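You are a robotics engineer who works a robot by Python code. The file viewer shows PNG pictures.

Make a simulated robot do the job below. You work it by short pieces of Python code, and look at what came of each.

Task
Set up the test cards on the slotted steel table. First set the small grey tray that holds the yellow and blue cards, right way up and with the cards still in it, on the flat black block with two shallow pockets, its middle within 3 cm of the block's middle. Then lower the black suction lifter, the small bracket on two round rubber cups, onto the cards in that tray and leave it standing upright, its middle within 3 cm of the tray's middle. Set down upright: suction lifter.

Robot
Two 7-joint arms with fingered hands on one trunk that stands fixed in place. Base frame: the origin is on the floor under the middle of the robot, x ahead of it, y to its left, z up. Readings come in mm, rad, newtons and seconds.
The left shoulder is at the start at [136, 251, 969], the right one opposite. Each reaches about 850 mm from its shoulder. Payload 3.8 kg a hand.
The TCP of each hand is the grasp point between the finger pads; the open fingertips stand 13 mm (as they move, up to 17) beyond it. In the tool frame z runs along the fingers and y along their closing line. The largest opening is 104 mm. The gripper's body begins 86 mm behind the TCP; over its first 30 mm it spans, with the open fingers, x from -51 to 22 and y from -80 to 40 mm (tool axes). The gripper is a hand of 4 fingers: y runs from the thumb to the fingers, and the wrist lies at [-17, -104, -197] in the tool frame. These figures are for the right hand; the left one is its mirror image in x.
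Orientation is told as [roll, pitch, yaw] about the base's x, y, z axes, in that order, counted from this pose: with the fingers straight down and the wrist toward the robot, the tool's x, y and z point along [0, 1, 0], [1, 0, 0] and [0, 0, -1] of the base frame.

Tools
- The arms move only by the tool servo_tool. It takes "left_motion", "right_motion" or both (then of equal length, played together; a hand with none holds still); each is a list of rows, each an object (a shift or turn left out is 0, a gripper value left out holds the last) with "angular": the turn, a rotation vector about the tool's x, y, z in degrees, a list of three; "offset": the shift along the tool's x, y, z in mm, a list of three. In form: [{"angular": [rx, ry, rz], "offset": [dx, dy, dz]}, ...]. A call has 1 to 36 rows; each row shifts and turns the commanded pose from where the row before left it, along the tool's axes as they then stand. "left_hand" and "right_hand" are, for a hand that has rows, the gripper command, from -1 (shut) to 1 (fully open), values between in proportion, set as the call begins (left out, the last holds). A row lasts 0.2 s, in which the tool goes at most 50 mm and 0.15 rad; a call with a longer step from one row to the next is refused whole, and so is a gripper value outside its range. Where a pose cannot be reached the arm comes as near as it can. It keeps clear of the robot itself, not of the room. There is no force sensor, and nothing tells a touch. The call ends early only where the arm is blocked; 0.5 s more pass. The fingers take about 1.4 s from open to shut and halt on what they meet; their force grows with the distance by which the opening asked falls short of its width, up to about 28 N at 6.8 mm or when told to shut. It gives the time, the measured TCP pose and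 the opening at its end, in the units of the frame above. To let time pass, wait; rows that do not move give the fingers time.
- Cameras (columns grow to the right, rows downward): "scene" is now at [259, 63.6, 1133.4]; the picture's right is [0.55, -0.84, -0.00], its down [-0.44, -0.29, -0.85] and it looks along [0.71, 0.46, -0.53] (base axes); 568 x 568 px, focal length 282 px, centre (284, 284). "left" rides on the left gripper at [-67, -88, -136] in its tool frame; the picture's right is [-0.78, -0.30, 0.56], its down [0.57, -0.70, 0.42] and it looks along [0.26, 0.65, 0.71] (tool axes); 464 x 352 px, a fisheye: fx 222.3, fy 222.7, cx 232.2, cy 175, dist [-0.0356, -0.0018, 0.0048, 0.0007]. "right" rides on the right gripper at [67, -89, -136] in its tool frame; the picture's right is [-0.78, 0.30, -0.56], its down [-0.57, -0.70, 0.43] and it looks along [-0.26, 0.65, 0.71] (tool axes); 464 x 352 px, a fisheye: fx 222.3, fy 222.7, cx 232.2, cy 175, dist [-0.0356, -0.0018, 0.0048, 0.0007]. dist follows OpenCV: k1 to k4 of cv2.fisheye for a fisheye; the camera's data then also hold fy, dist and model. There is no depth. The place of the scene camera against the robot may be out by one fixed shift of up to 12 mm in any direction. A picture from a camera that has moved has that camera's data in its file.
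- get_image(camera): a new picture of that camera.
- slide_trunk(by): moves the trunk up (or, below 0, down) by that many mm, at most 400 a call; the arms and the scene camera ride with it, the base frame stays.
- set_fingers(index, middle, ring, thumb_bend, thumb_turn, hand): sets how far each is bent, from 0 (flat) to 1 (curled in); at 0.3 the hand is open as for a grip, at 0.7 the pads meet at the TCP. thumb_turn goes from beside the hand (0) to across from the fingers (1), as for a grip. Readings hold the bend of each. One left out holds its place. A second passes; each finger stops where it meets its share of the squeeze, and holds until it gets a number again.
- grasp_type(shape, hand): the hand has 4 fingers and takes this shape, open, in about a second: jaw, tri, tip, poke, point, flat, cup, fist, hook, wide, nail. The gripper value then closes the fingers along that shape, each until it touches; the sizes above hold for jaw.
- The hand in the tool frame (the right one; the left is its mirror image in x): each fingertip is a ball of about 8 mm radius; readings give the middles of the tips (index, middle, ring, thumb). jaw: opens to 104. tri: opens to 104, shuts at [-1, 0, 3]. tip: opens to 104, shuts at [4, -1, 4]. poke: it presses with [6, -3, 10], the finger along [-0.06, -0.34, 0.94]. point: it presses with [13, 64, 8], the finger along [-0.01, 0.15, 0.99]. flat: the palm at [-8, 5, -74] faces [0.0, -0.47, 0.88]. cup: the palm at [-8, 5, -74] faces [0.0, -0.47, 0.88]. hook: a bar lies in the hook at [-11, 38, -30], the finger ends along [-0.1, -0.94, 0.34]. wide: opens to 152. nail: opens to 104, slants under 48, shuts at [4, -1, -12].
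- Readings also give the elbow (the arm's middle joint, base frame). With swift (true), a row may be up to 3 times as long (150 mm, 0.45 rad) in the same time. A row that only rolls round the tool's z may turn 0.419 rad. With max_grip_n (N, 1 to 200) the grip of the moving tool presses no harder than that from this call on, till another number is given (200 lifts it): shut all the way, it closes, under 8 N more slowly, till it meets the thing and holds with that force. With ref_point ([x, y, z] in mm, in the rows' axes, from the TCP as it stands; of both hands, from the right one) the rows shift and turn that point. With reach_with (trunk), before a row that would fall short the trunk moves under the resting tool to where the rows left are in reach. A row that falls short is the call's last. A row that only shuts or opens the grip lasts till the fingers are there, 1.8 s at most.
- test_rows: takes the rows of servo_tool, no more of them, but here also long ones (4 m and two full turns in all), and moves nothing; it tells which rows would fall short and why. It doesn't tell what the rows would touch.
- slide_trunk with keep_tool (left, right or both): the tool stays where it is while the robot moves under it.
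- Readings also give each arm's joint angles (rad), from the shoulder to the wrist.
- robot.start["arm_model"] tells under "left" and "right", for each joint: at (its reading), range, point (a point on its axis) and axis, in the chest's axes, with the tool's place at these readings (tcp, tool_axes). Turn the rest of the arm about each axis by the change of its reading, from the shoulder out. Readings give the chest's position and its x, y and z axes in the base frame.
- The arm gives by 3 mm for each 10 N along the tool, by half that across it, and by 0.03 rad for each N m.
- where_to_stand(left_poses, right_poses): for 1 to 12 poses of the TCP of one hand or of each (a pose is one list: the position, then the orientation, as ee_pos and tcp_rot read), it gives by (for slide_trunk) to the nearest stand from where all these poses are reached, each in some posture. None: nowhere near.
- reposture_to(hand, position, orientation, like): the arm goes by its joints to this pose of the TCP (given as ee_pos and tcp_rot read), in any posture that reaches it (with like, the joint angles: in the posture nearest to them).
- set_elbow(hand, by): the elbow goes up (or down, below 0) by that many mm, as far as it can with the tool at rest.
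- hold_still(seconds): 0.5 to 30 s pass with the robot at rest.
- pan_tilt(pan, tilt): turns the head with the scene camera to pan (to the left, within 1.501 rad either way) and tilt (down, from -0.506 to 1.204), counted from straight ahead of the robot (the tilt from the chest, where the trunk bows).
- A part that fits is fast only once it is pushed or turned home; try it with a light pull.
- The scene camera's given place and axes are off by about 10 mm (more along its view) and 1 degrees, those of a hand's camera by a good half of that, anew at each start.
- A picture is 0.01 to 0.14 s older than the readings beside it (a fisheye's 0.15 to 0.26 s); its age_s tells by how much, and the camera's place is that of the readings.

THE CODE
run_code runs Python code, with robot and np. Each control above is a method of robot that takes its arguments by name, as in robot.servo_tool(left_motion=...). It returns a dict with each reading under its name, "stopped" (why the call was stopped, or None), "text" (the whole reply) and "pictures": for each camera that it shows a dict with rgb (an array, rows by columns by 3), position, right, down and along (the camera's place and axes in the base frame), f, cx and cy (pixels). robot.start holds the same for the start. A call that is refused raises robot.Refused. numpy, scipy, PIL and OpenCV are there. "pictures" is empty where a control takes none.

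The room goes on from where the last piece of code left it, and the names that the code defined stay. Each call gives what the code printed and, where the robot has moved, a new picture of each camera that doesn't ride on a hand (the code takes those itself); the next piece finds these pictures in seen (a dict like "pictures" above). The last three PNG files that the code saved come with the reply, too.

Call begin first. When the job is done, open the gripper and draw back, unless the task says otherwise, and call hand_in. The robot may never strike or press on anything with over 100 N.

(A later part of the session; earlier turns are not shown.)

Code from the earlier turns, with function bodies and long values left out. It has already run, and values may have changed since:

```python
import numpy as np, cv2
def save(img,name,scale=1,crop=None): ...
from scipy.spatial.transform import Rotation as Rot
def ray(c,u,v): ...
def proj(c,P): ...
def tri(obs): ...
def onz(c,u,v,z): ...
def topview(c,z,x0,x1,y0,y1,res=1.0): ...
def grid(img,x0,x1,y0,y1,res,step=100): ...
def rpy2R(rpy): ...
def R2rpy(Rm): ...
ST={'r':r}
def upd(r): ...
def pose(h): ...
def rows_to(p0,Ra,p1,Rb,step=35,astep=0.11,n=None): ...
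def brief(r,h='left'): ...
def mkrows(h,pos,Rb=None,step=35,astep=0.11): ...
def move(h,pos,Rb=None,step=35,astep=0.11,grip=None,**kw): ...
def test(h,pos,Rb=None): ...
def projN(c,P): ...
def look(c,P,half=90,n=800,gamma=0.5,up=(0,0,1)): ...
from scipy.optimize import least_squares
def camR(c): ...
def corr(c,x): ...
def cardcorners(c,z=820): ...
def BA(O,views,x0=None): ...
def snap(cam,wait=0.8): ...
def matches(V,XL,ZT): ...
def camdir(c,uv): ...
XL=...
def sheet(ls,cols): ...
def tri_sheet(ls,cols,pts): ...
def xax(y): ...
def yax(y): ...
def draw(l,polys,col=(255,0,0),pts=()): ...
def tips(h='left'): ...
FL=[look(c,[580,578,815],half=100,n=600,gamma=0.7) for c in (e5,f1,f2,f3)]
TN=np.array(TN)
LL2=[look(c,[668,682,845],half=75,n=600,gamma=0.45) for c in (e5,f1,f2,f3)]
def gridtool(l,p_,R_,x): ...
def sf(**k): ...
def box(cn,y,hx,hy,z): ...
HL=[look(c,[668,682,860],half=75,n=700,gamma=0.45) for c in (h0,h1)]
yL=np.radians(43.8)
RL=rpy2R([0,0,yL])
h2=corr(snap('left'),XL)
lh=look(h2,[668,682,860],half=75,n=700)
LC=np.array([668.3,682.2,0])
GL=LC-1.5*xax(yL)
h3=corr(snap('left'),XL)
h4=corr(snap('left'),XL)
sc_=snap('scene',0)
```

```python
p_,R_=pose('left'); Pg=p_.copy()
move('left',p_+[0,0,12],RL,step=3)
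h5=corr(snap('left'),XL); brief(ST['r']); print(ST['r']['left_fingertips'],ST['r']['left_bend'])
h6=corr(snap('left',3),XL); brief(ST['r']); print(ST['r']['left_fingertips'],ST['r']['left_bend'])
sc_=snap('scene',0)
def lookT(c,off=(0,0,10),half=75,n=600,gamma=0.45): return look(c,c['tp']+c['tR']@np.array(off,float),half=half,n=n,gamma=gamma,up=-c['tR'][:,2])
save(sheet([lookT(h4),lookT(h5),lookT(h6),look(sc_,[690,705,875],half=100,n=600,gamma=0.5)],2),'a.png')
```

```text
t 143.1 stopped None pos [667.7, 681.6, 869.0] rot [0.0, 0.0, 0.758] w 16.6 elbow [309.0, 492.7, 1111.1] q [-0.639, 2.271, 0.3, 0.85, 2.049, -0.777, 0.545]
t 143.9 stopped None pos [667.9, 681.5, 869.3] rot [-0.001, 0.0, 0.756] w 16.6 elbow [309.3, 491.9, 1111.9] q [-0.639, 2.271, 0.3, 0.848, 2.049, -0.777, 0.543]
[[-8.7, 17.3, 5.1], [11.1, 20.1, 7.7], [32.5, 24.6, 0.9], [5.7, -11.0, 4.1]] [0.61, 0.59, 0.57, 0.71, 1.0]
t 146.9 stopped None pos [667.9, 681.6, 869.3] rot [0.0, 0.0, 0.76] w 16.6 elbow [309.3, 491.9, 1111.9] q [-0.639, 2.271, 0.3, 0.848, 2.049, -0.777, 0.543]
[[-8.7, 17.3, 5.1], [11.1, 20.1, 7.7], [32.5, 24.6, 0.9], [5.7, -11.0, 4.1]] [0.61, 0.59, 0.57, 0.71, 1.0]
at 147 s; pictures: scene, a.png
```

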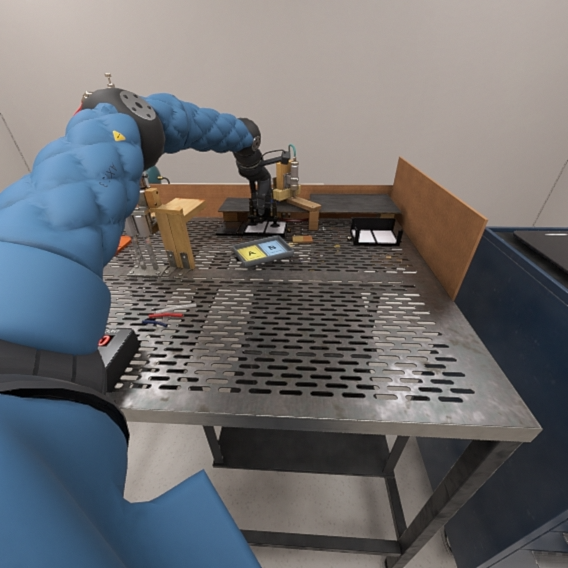

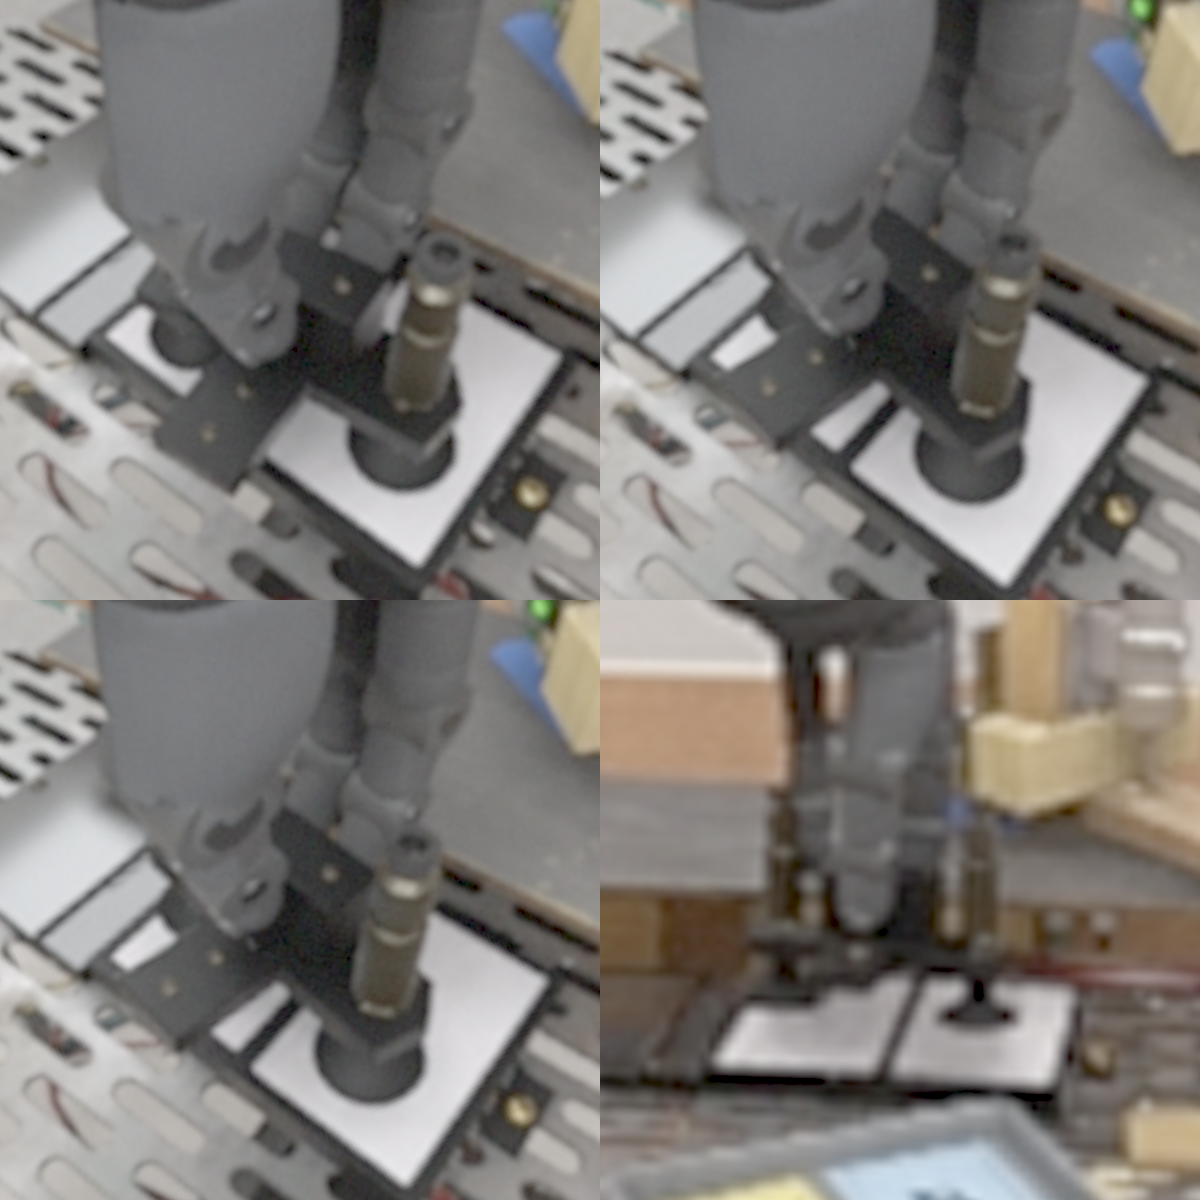

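```python
A3=lookT(h3,(-5,-10,15),half=60,n=800); A6=lookT(h6,(-5,-10,15),half=60,n=800)
save(sheet([A3,A6],2),'a.png')
```

```text
at 147 s; pictures: a.png
```

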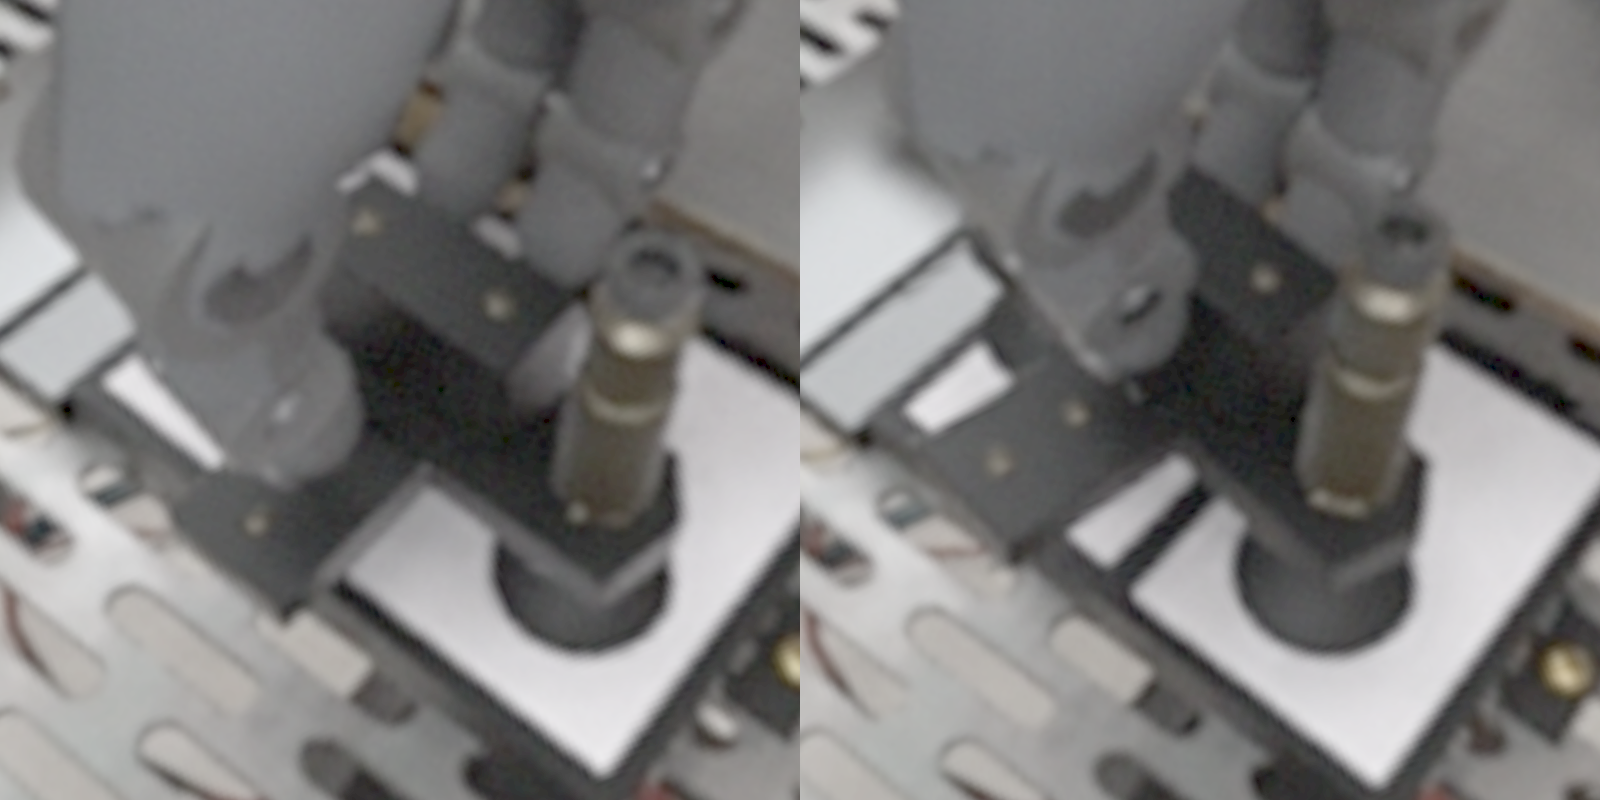

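```python
ref={'stem':((652,267),888.7),'screwR':((496,304),864.0),'tab2':((256,523),840.5),'cup':((581,573),814.4),'corner':((600,577),840.5),'inner':((424,461),840.5),'tabR':((283,603),840.5)}
MODEL={k:onz(A3,*v[0],v[1]) for k,v in ref.items()}
MODEL['tab1']=MODEL['tab2']+np.array([10.6,10.9,0])
print(MODEL)
cupL=MODEL['cup']+66*xax(np.radians(44.6)); base=(MODEL['cup']+cupL)/2; print('base',base)
def fitL(l,ob,extra=()):
    def res(x):
        Rm=Rot.from_rotvec(x[3:]).as_matrix()
        return np.concatenate([proj(l,base+x[:3]+Rm@(MODEL[k]-base))-uv for k,uv in ob.items()])
    so=least_squares(res,np.zeros(6),x_scale=[1,1,1,.02,.02,.02]); print(so.fun.round(0))
    return base+so.x[:3],Rot.from_rotvec(so.x[3:]).as_matrix()
ob={'stem':(603,233),'screwR':(465,277),'tab2':(199,461),'tab1':(274,412),'cup':(524,575),'corner':(536,568),'inner':(380,432),'tabR':(211,549)}
b6,R6=fitL(A6,ob); print(b6,np.degrees(Rot.from_matrix(R6).as_rotvec()),R6[:,2])
print('cups',b6+R6@(MODEL['cup']-base),b6+R6@(cupL-base))
bT=h6['tR'].T@(b6-h6['tp']); RT=h6['tR'].T@R6; print(bT)
```

```text
{'stem': array([689.9, 654.1, 888.7]), 'screwR': array([676.4, 670.6, 864. ]), 'tab2': array([640.6, 654. , 840.5]), 'cup': array([690.3, 653.2, 814.4]), 'corner': array([687.2, 639.8, 840.5]), 'inner': array([665.6, 661.4, 840.5]), 'tabR': array([643.6, 641.2, 840.5]), 'tab1': array([651.2, 664.9, 840.5])}
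base [667.12894925 676.69685952 814.4       ]
[ 3.  1. -2. -1. -1.  7.  5. -3.  3.  1. -3. -2. -3. -0. -1. -3.]
[662.21053009 677.87865854 829.26968413] [-3.7940923   2.6941757  -8.71366782] [0.05181256 0.06232505 0.99671011]
cups [681.56944402 651.16178779 829.93396501] [642.85161617 704.59552929 828.60540325]
[ 1.22223553 -6.68764461 40.03031587]
at 147 s; pictures: none, as the robot has not moved
```

```python
def handpose(bpos,yaw_deg):
    Rw=Rot.from_euler('z',yaw_deg-44.6,degrees=True).as_matrix()
    Rh=Rw@RT.T
    return np.array(bpos,float)-Rh@bT,Rh
TRC=np.array([575.2,572.1,0]); yN=73.3
P,Rh=handpose(TRC+[0,0,842],yN); print(P,R2rpy(Rh)); test('left',P,Rh)
P1,R1=handpose([652,665,843],38)
move('left',P1,R1,step=5,astep=0.03); print(ST['r']['left_fingertips'])
P2,R2=handpose([612,618,843],55)
move('left',P2,R2,step=8,astep=0.04)
h7=corr(snap('left'),XL); brief(ST['r']); print(ST['r']['left_fingertips'],ST['r']['left_bend'])
sc_=snap('scene',0)
A7=lookT(h7,(-5,-10,15),half=60,n=800)
save(sheet([A7,look(sc_,[630,635,875],half=110,n=800,gamma=0.5)],2),'a.png')
```

```text
[577.32532153 575.24953668 882.4253394 ] [ 0.00951166 -0.08057985  1.41269181]
every row is in reach
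left fingertips at the last pose, as now bent (base frame): [[587.0, 590.0, 879.0], [569.0, 596.0, 877.0], [549.0, 604.0, 885.0], [569.0, 565.0, 877.0]]
t 148.4 stopped None pos [654.9, 665.4, 882.9] rot [0.013, -0.079, 0.797] w 16.6 elbow [286.7, 487.6, 1153.4] q [-0.415, 2.32, 0.054, 1.136, 1.888, -0.654, 0.853]
[[-8.7, 17.3, 5.1], [11.1, 20.1, 7.7], [32.5, 24.6, 0.9], [5.7, -11.0, 4.1]]
t 151.0 stopped None pos [614.8, 620.8, 883.8] rot [0.006, -0.08, 1.093] w 16.6 elbow [266.3, 476.1, 1181.7] q [-0.257, 2.353, 0.026, 1.452, 1.562, -0.894, 1.475]
t 151.8 stopped None pos [614.8, 620.7, 883.9] rot [0.006, -0.08, 1.093] w 16.6 elbow [266.3, 476.1, 1181.7] q [-0.257, 2.353, 0.026, 1.452, 1.562, -0.894, 1.475]
[[-8.7, 17.3, 5.1], [11.1, 20.1, 7.7], [32.5, 24.6, 0.9], [5.7, -11.0, 4.1]] [0.61, 0.58, 0.57, 0.71, 1.0]
at 152 s; pictures: scene, a.png
```

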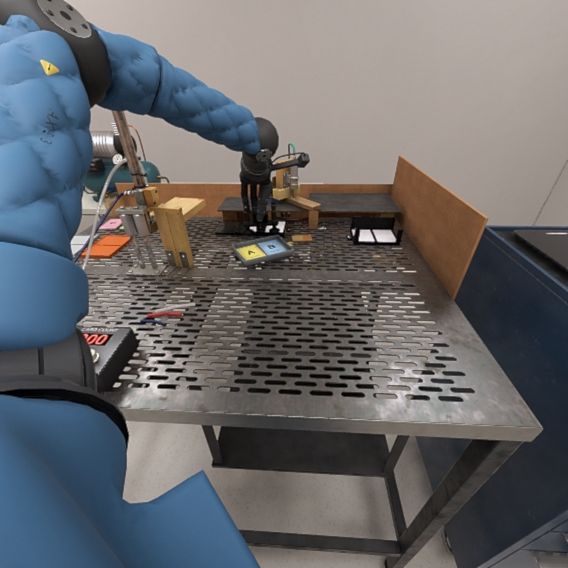

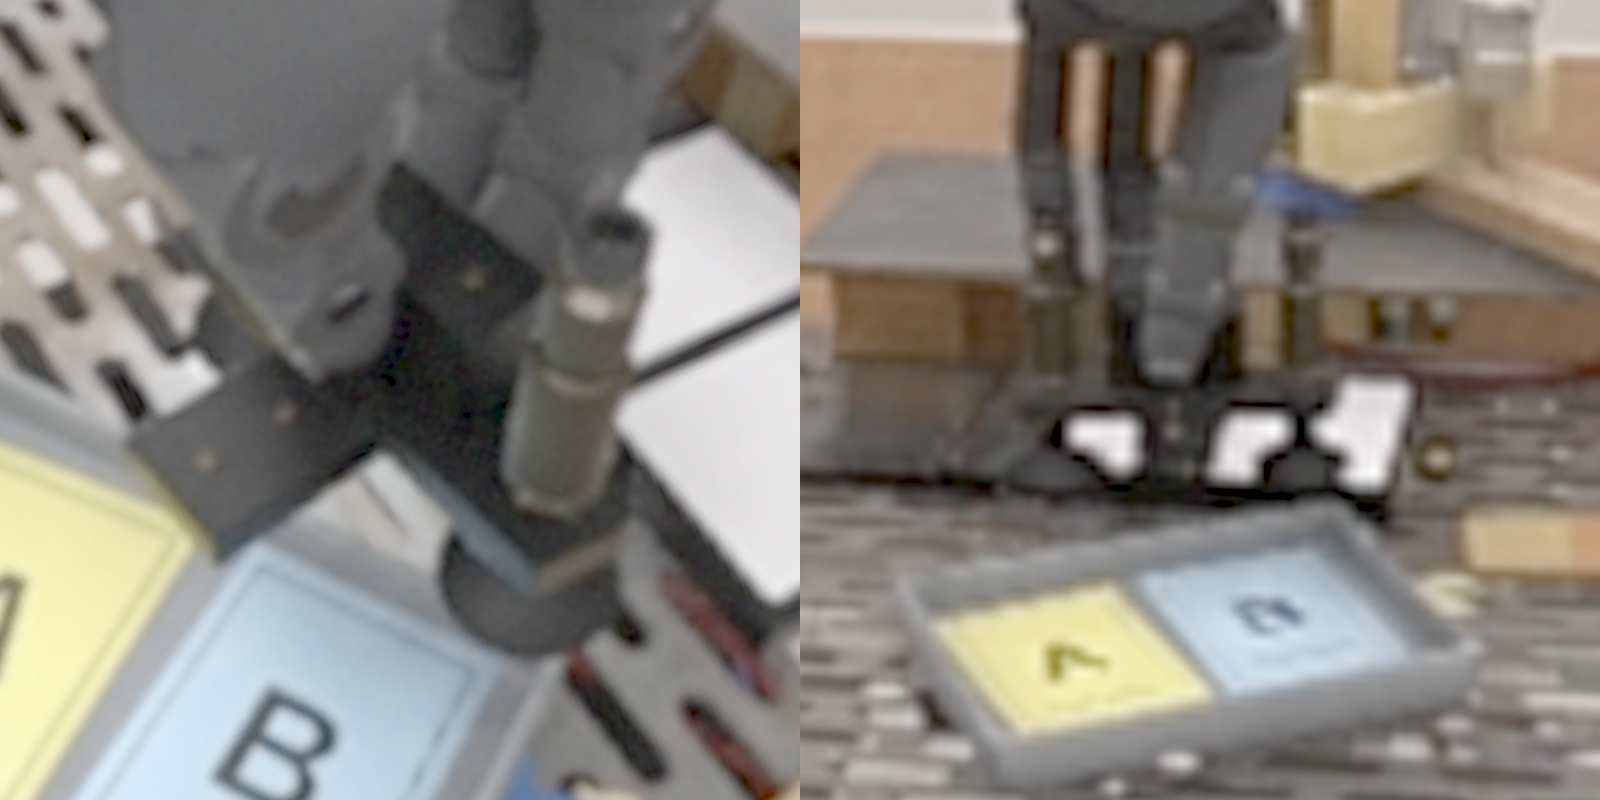

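```python
move('left',P,Rh,step=8,astep=0.04)
upd(robot.hold_still(seconds=0.6))
P,Rh=handpose(TRC+[0,0,827],yN)
move('left',P,Rh,step=4)
h8=corr(snap('left'),XL); brief(ST['r']); print(ST['r']['left_fingertips'],ST['r']['left_bend'])
p_,R_=pose('left'); print('base',p_+R_@bT,(R_@RT)[:,2])
sc_=snap('scene',0)
A8=lookT(h8,(-5,-10,15),half=60,n=800)
save(sheet([A8,look(sc_,[590,590,860],half=110,n=800,gamma=0.5)],2),'a.png')
B8=look(h8,[575,572,825],half=110,n=800,gamma=0.6)
save(draw(B8,[[np.r_[t[:2],825.5] for t in TN]])['rgb'],'b.png')
```

```text
t 153.9 stopped None pos [577.7, 575.7, 882.2] rot [0.011, -0.089, 1.414] w 16.5 elbow [261.6, 480.7, 1181.1] q [-0.25, 2.34, 0.162, 1.623, 1.484, -1.262, 1.88]
t 155.5 stopped None pos [576.8, 576.7, 867.0] rot [0.009, -0.072, 1.412] w 16.5 elbow [259.3, 482.2, 1175.3] q [-0.267, 2.323, 0.159, 1.628, 1.473, -1.239, 1.89]
t 156.3 stopped None pos [576.7, 576.6, 867.2] rot [0.009, -0.072, 1.412] w 16.5 elbow [259.3, 482.2, 1175.3] q [-0.267, 2.323, 0.159, 1.628, 1.473, -1.241, 1.89]
[[-8.7, 17.3, 5.1], [11.1, 20.1, 7.7], [32.5, 24.6, 0.9], [5.7, -11.0, 4.1]] [0.61, 0.58, 0.57, 0.71, 1.0]
base [574.53790165 573.10640444 826.80489189] [8.53126986e-04 8.55245302e-03 9.99963063e-01]
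at 156 s; pictures: scene, a.png, b.png
```

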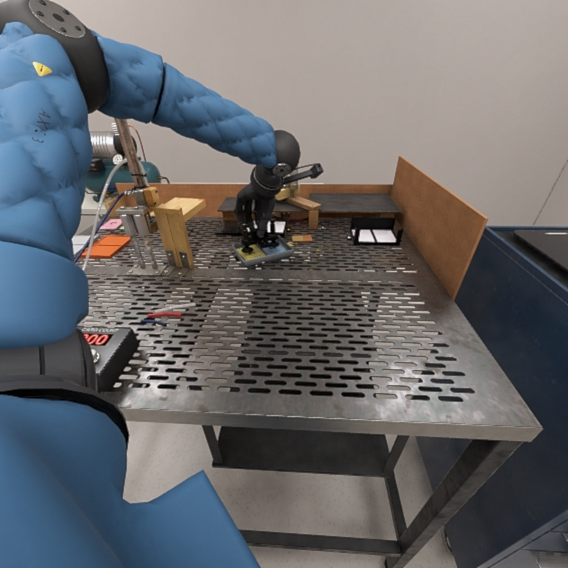

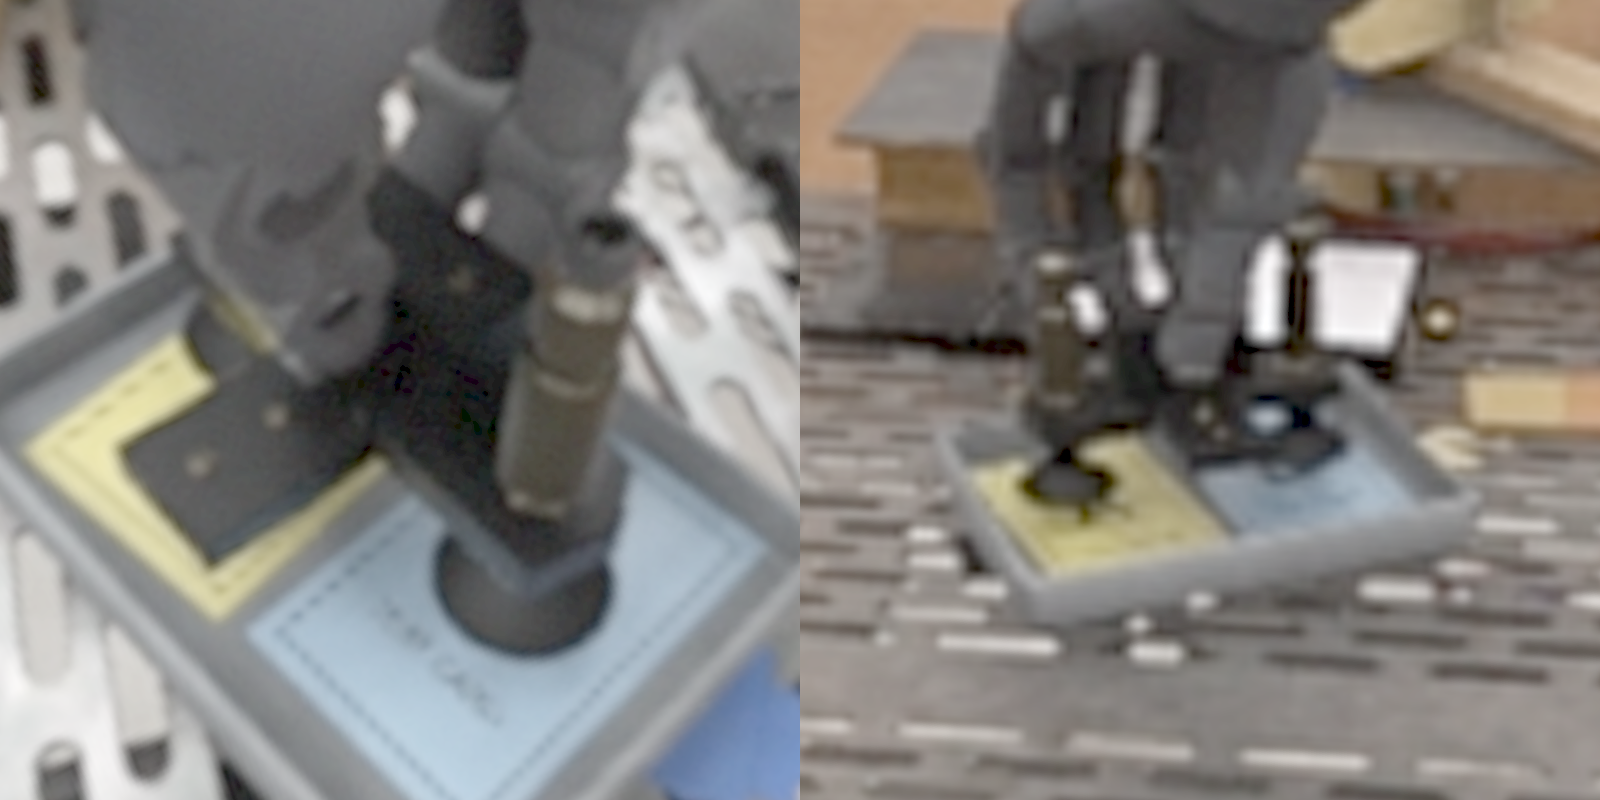

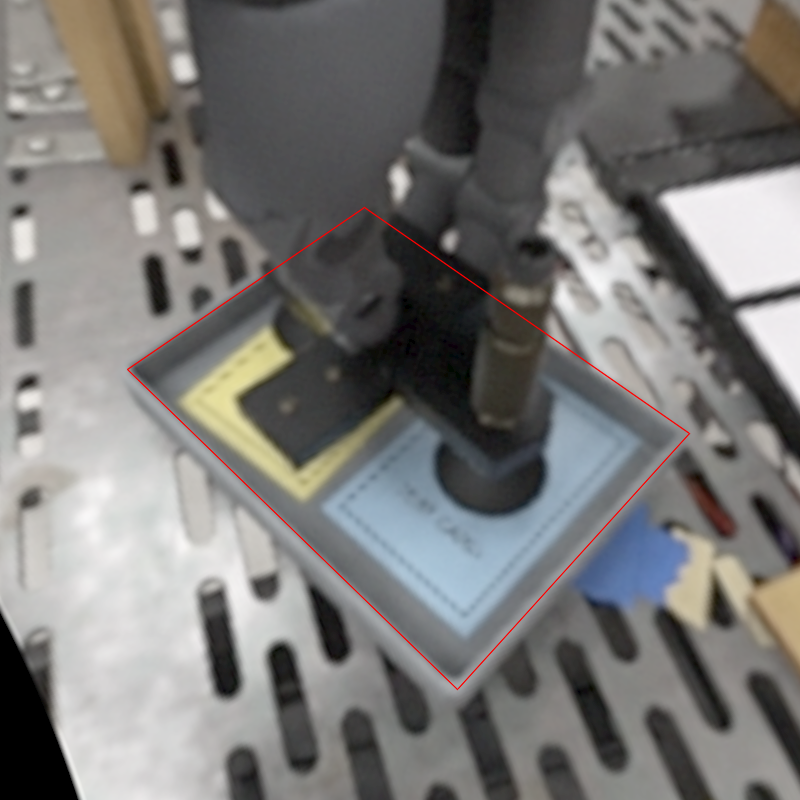

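```python
print(tri([(B8,465,637),(FL[0],337,490),(FL[1],350,482),(FL[2],464,421),(FL[3],495,310)]))
print(tri([(B8,322,508),(FL[0],217,385),(FL[1],228,398),(FL[2],302,416),(FL[3],375,400)]))
print(tri([(B8,304,502),(FL[0],201,383),(FL[1],210,395),(FL[2],287,424),(FL[3],368,410)]))
ims=[]
for zb in (820,817):
    P,Rh=handpose(TRC+[0,0,zb],yN)
    move('left',P,Rh,step=2)
    hh=corr(snap('left'),XL); brief(ST['r']); print(ST['r']['left_fingertips'])
    p_,R_=pose('left'); print('base',p_+R_@bT,(R_@RT)[:,2])
    sc_=snap('scene',0)
    ims+= [lookT(hh,(-5,-10,15),half=60,n=600),look(sc_,[590,590,850],half=100,n=600,gamma=0.5)]
save(sheet(ims,2),'a.png')
```

```text
(array([616.6, 525. , 817.1]), [1.8, 1.6, 2.8, 1.7, 0.7])
(array([569.6, 538.6, 814.6]), [0.7, 1.2, 0.8, 0.7, 1.1])
(array([564.7, 537.5, 815.3]), [0.6, 0.7, 0.1, 0.6, 0.3])
t 157.6 stopped None pos [576.1, 573.3, 861.6] rot [0.015, -0.084, 1.411] w 16.5 elbow [264.8, 482.3, 1173.4] q [-0.283, 2.328, 0.159, 1.639, 1.459, -1.237, 1.916]
t 158.4 stopped None pos [576.6, 573.4, 861.6] rot [0.015, -0.084, 1.411] w 16.5 elbow [266.3, 481.1, 1176.3] q [-0.284, 2.33, 0.159, 1.635, 1.461, -1.236, 1.915]
[[-8.7, 17.3, 5.1], [11.1, 20.1, 7.7], [32.5, 24.6, 0.9], [5.7, -11.0, 4.1]]
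base [574.27442739 570.42474597 821.17248197] [ 0.0048568  -0.00424578  0.99997919]
t 159.2 stopped None pos [577.0, 577.1, 859.0] rot [0.001, -0.086, 1.412] w 16.5 elbow [268.5, 483.9, 1170.2] q [-0.288, 2.323, 0.157, 1.637, 1.447, -1.225, 1.927]
t 160.0 stopped None pos [577.0, 577.4, 859.0] rot [0.001, -0.086, 1.412] w 16.5 elbow [268.5, 483.9, 1170.2] q [-0.288, 2.323, 0.157, 1.635, 1.447, -1.225, 1.927]
[[-8.7, 17.3, 5.1], [11.1, 20.1, 7.7], [32.5, 24.6, 0.9], [5.7, -11.0, 4.1]]
base [575.24369969 574.41550297 818.54443394] [-0.00923379 -0.0040073   0.99994934]
at 160 s; pictures: scene, a.png
```

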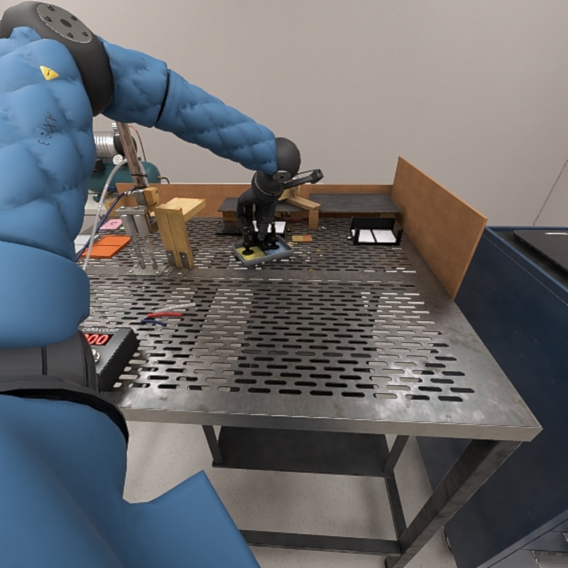

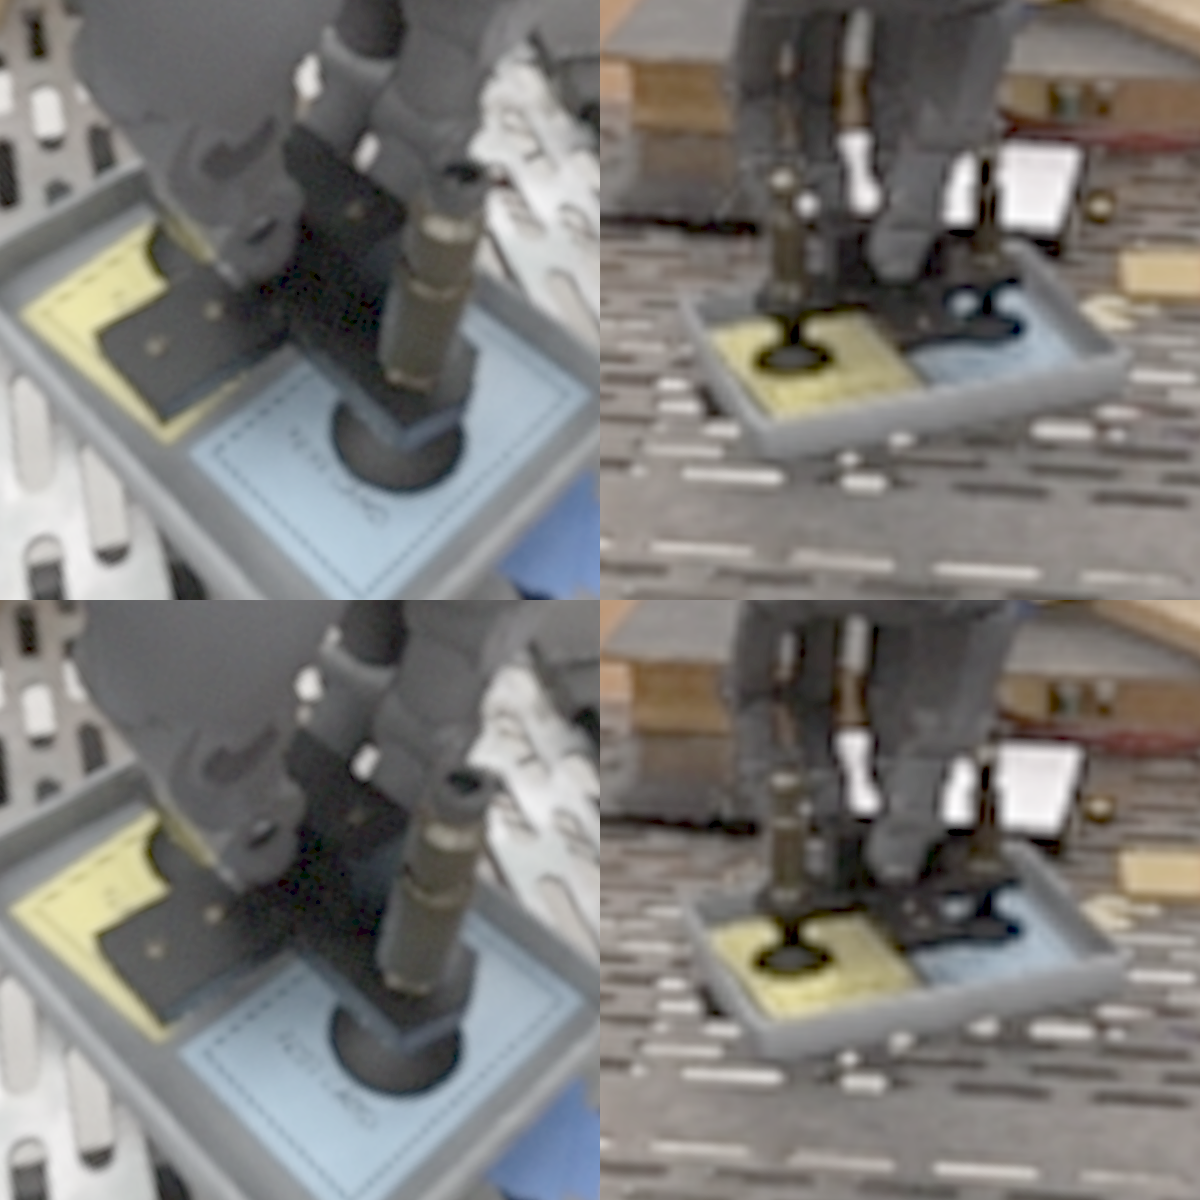

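```python
p_,R_=pose('left')
move('left',p_+[0,0,-3.8],R_,step=1)
h9=corr(snap('left'),XL); brief(ST['r']); print(ST['r']['left_fingertips'])
p_,R_=pose('left'); print('base',p_+R_@bT,(R_@RT)[:,2])
sc_=snap('scene',0)
save(sheet(ims[2:]+[lookT(h9,(-5,-10,15),half=60,n=600),look(sc_,[590,590,850],half=100,n=600,gamma=0.5)],2),'a.png')
```

```text
t 161.1 stopped None pos [578.4, 575.2, 859.9] rot [0.0, -0.091, 1.413] w 16.5 elbow [266.5, 484.2, 1173.3] q [-0.293, 2.325, 0.159, 1.634, 1.443, -1.223, 1.93]
t 161.9 stopped None pos [578.3, 575.2, 859.9] rot [0.0, -0.091, 1.413] w 16.4 elbow [268.3, 483.9, 1173.4] q [-0.291, 2.325, 0.159, 1.635, 1.443, -1.223, 1.932]
[[-8.7, 17.3, 5.1], [11.1, 20.1, 7.7], [32.5, 24.6, 0.9], [6.1, -11.0, 2.6]]
base [576.61802778 572.40737299 819.42757924] [-0.01099964 -0.00879665  0.99990081]
at 162 s; pictures: scene, a.png
```

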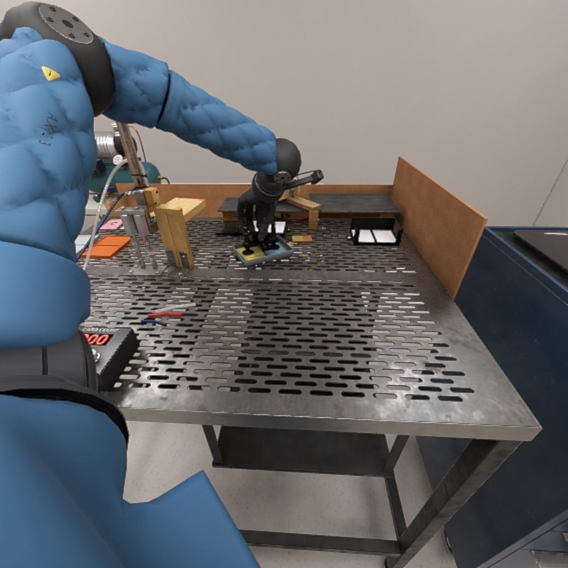

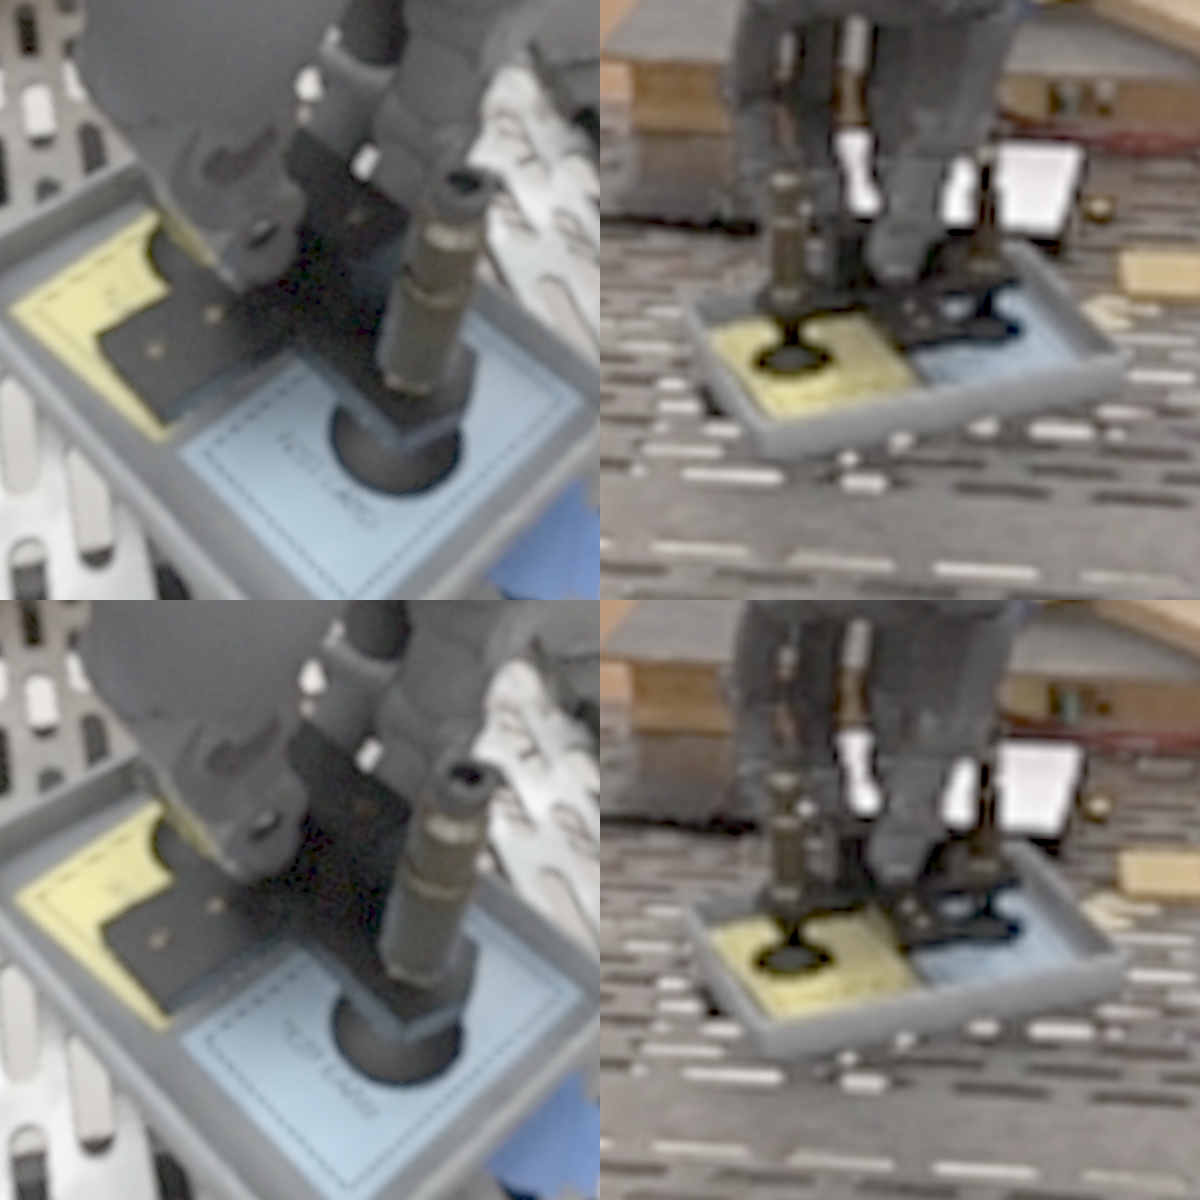

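```python
sf(index=0.61,middle=0.58,thumb_bend=0.68)
sf(index=0.59,middle=0.565,thumb_bend=0.65)
sf(index=0.55,middle=0.54,ring=0.54,thumb_bend=0.61)
h10=corr(snap('left'),XL); brief(ST['r']); print(ST['r']['left_fingertips'])
sc_=snap('scene',0)
save(sheet([lookT(h10,(-5,-10,15),half=60,n=700),look(sc_,[590,590,850],half=100,n=700,gamma=0.5)],2),'a.png')
```

```text
{'index': 0.61, 'middle': 0.58, 'thumb_bend': 0.68} None 20.8 [[-9.2, 20.3, 3.6], [10.1, 22.3, 7.1], [32.5, 24.6, 0.9], [8.7, -12.0, 3.5]] [0.61, 0.57, 0.57, 0.73, 1.0]
{'index': 0.59, 'middle': 0.565, 'thumb_bend': 0.65} None 25.5 [[-8.1, 22.0, 4.0], [10.9, 26.1, 4.2], [32.5, 24.6, 0.9], [3.1, -16.5, 5.2]] [0.59, 0.56, 0.57, 0.7, 1.0]
{'index': 0.55, 'middle': 0.54, 'ring': 0.54, 'thumb_bend': 0.61} None 43.6 [[-10.0, 29.8, 3.4], [10.6, 32.0, 4.5], [32.0, 29.2, 0.5], [0.7, -28.3, 5.0]] [0.52, 0.51, 0.54, 0.64, 1.0]
t 166.6 stopped None pos [577.6, 576.6, 854.0] rot [0.002, -0.085, 1.415] w 43.2 elbow [269.0, 482.8, 1169.8] q [-0.297, 2.321, 0.157, 1.641, 1.442, -1.22, 1.937]
[[-9.6, 24.8, 3.0], [10.7, 26.7, 3.5], [32.0, 29.2, 0.5], [2.2, -31.5, 5.1]]
at 167 s; pictures: scene, a.png
```

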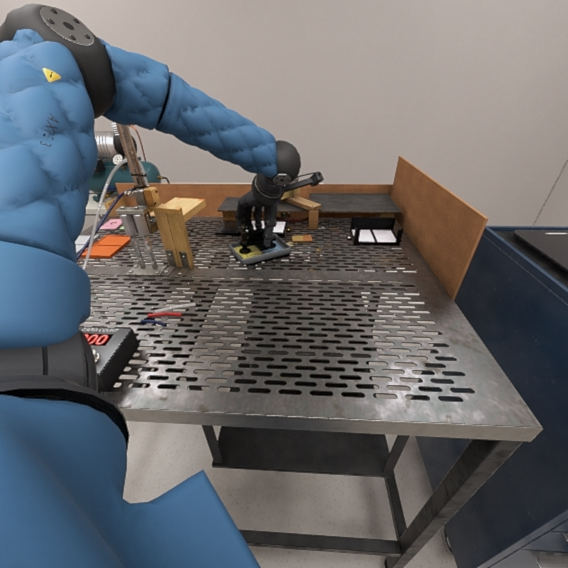

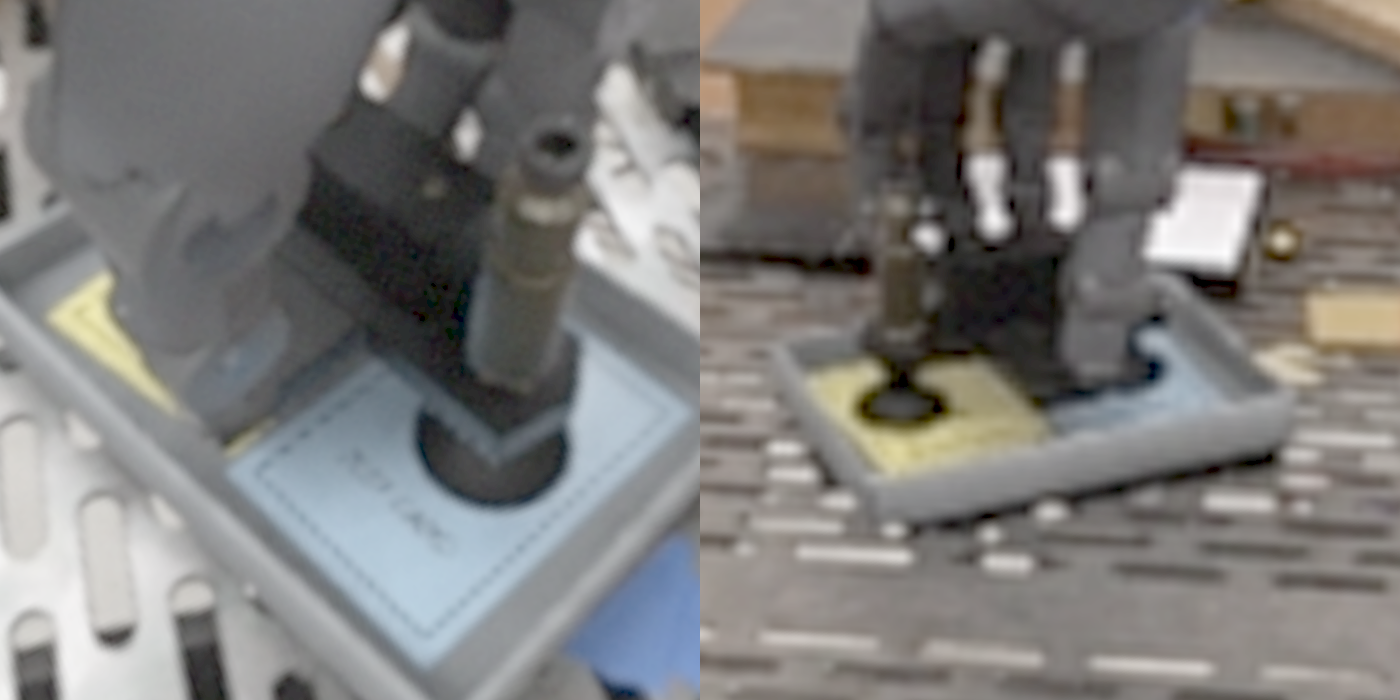

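```python
A10=lookT(h10,(-5,-10,15),half=60,n=700)
b_,Rr=fitL(A10,{'stem':(558,147),'screwR':(433,187),'cup':(495,440),'corner':(500,440),'inner':(362,325)}); print(b_,np.degrees(Rot.from_matrix(Rr).as_rotvec()),Rr[:,2])
p_,R_=pose('left')
move('left',p_+[0,0,7],R_,step=1.2)
h11=corr(snap('left'),XL); brief(ST['r']); print(ST['r']['left_fingertips'])
sc_=snap('scene',0)
save(sheet([lookT(h11,(-5,-10,15),half=60,n=700),look(sc_,[590,590,850],half=100,n=700,gamma=0.5)],2),'a.png')
save(draw(look(h11,[575,572,825],half=110,n=800,gamma=0.6),[[np.r_[t[:2],825.5] for t in TN]])['rgb'],'b.png')
```

```text
[ 0.  2. -1. -1.  1.  3.  1. -2. -1. -1.]
[576.14685383 584.46365068 820.4742228 ] [ 5.23780658 -1.92309285 30.40776633] [-0.00828384 -0.09573775  0.99537212]
t 168.0 stopped None pos [578.6, 577.1, 860.4] rot [0.002, -0.085, 1.415] w 43.4 elbow [268.1, 485.8, 1173.7] q [-0.286, 2.323, 0.161, 1.634, 1.45, -1.229, 1.922]
t 168.8 stopped None pos [578.6, 577.0, 860.9] rot [0.002, -0.085, 1.415] w 43.4 elbow [268.1, 485.8, 1173.7] q [-0.284, 2.323, 0.161, 1.635, 1.45, -1.229, 1.922]
[[-9.6, 24.8, 3.0], [10.7, 26.7, 3.5], [32.0, 29.2, 0.5], [2.2, -31.5, 5.1]]
at 169 s; pictures: scene, a.png, b.png
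```

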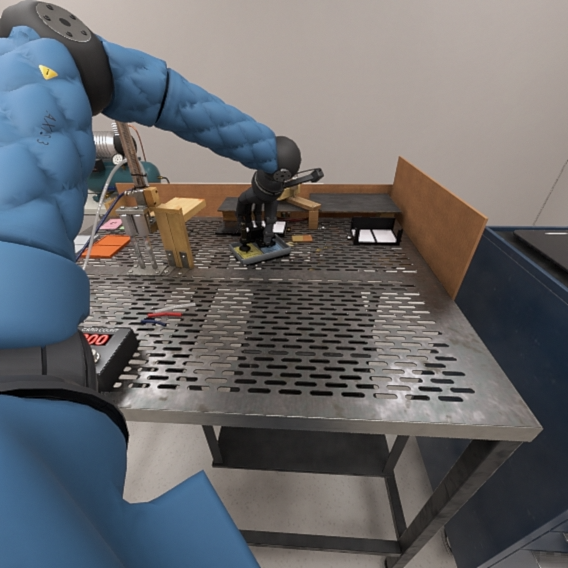

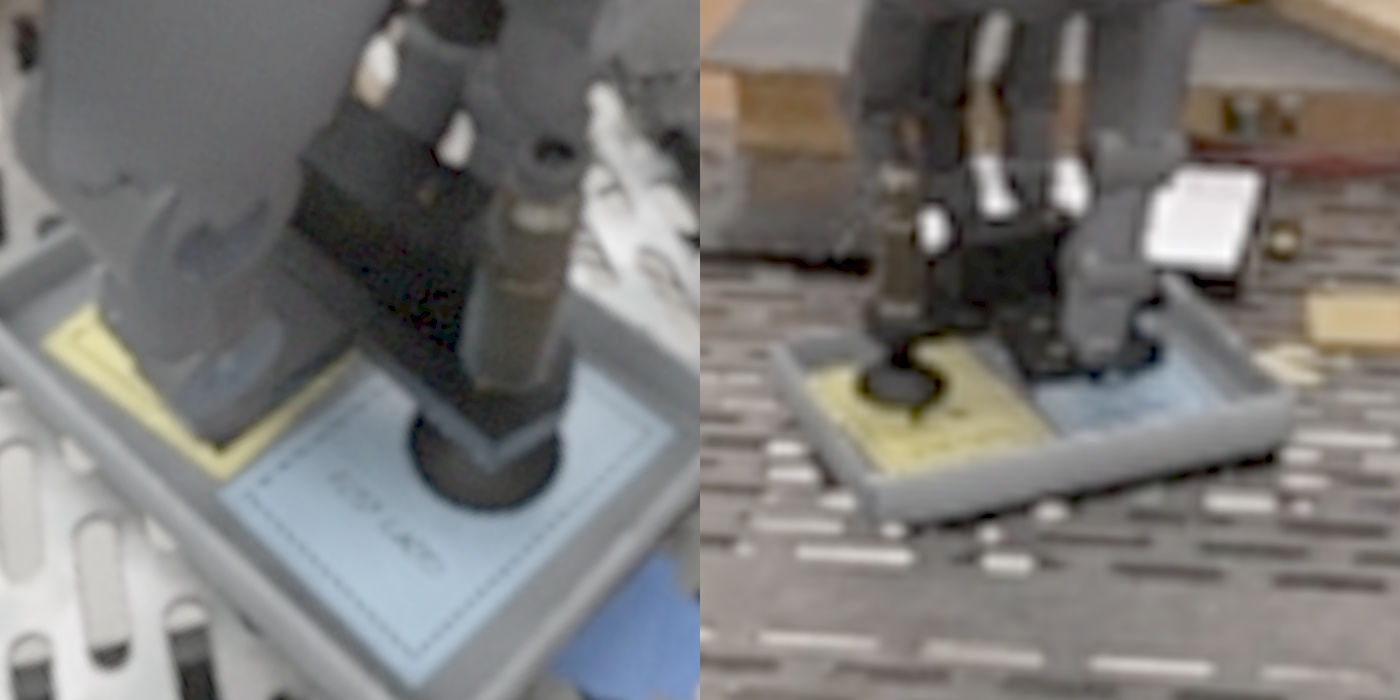

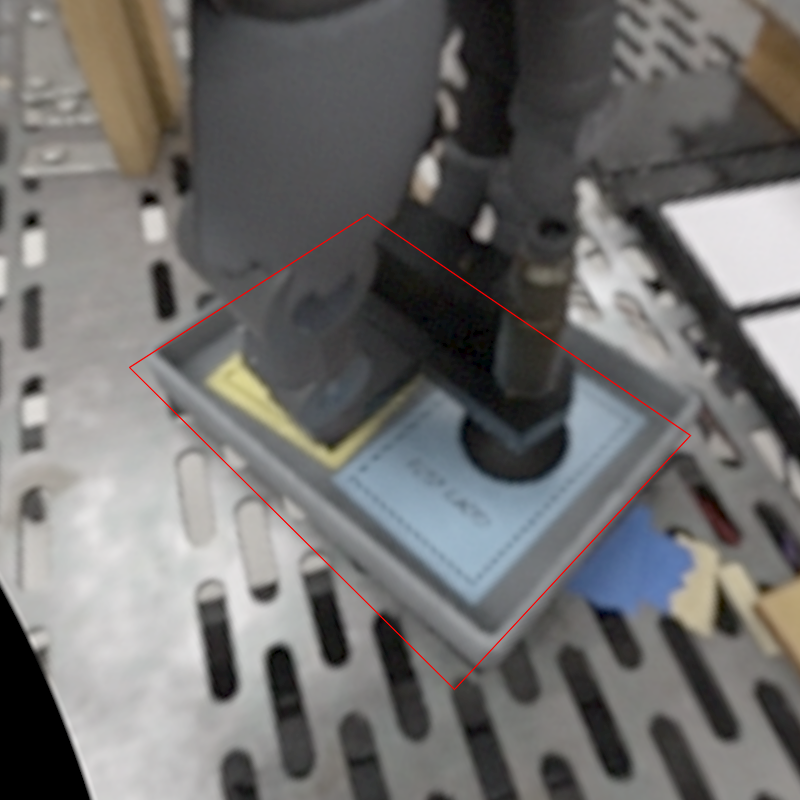

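```python
A11=lookT(h11,(-5,-10,15),half=60,n=700)
b_,Rr=fitL(A11,{'stem':(550,154),'screwR':(426,192),'cup':(487,445),'corner':(492,445),'inner':(355,330),'tabR':(216,445)}); print(b_,np.degrees(Rot.from_matrix(Rr).as_rotvec()),Rr[:,2])
p_,R_=pose('left')
bw=np.array([b_[0],b_[1],823.5])
ax=np.cross(Rr[:,2],[0,0,1]); print(np.degrees(np.linalg.norm(ax)))
ax=ax/np.linalg.norm(ax)*min(np.linalg.norm(ax),np.radians(5.5))
dR=Rot.from_rotvec(ax).as_matrix()
Pn=bw+dR@(p_-bw)-2*yax(np.radians(73)); Rn=dR@R_
move('left',Pn,Rn,step=2,astep=0.015)
upd(robot.hold_still(seconds=0.6))
move('left',Pn+[0,0,-6.5],Rn,step=1.2)
h12=corr(snap('left'),XL); brief(ST['r']); print(ST['r']['left_fingertips'],Pn)
sc_=snap('scene',0)
save(sheet([draw(lookT(h12,(-5,-10,15),half=60,n=700),[],pts=tips()),look(sc_,[590,590,850],half=100,n=700,gamma=0.5)],2),'a.png')
```

```text
[ 1.  2. -3.  1.  2.  2.  4. -2. -2.  1. -1. -3.]
[576.17052996 582.99763898 827.01531017] [ 5.52623794 -1.54082489 31.51186149] [ 3.26274070e-04 -9.87099462e-02  9.95116194e-01]
5.65569420889416
t 170.5 stopped None pos [578.1, 578.0, 861.9] rot [-0.011, 0.015, 1.414] w 43.4 elbow [256.0, 490.5, 1165.2] q [-0.267, 2.271, 0.183, 1.583, 1.527, -1.222, 1.819]
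t 172.5 stopped None pos [578.0, 578.9, 855.0] rot [-0.014, 0.007, 1.422] w 43.4 elbow [259.0, 493.7, 1163.3] q [-0.284, 2.271, 0.18, 1.588, 1.511, -1.211, 1.845]
t 173.3 stopped None pos [577.8, 580.0, 853.9] rot [-0.014, 0.007, 1.423] w 43.4 elbow [258.1, 494.4, 1164.8] q [-0.284, 2.269, 0.18, 1.587, 1.511, -1.21, 1.845]
[[-9.6, 24.8, 3.0], [10.7, 26.7, 3.5], [32.0, 29.2, 0.5], [2.2, -31.5, 5.1]] [578.00331669 578.69965066 861.30343257]
at 173 s; pictures: scene, a.png
```

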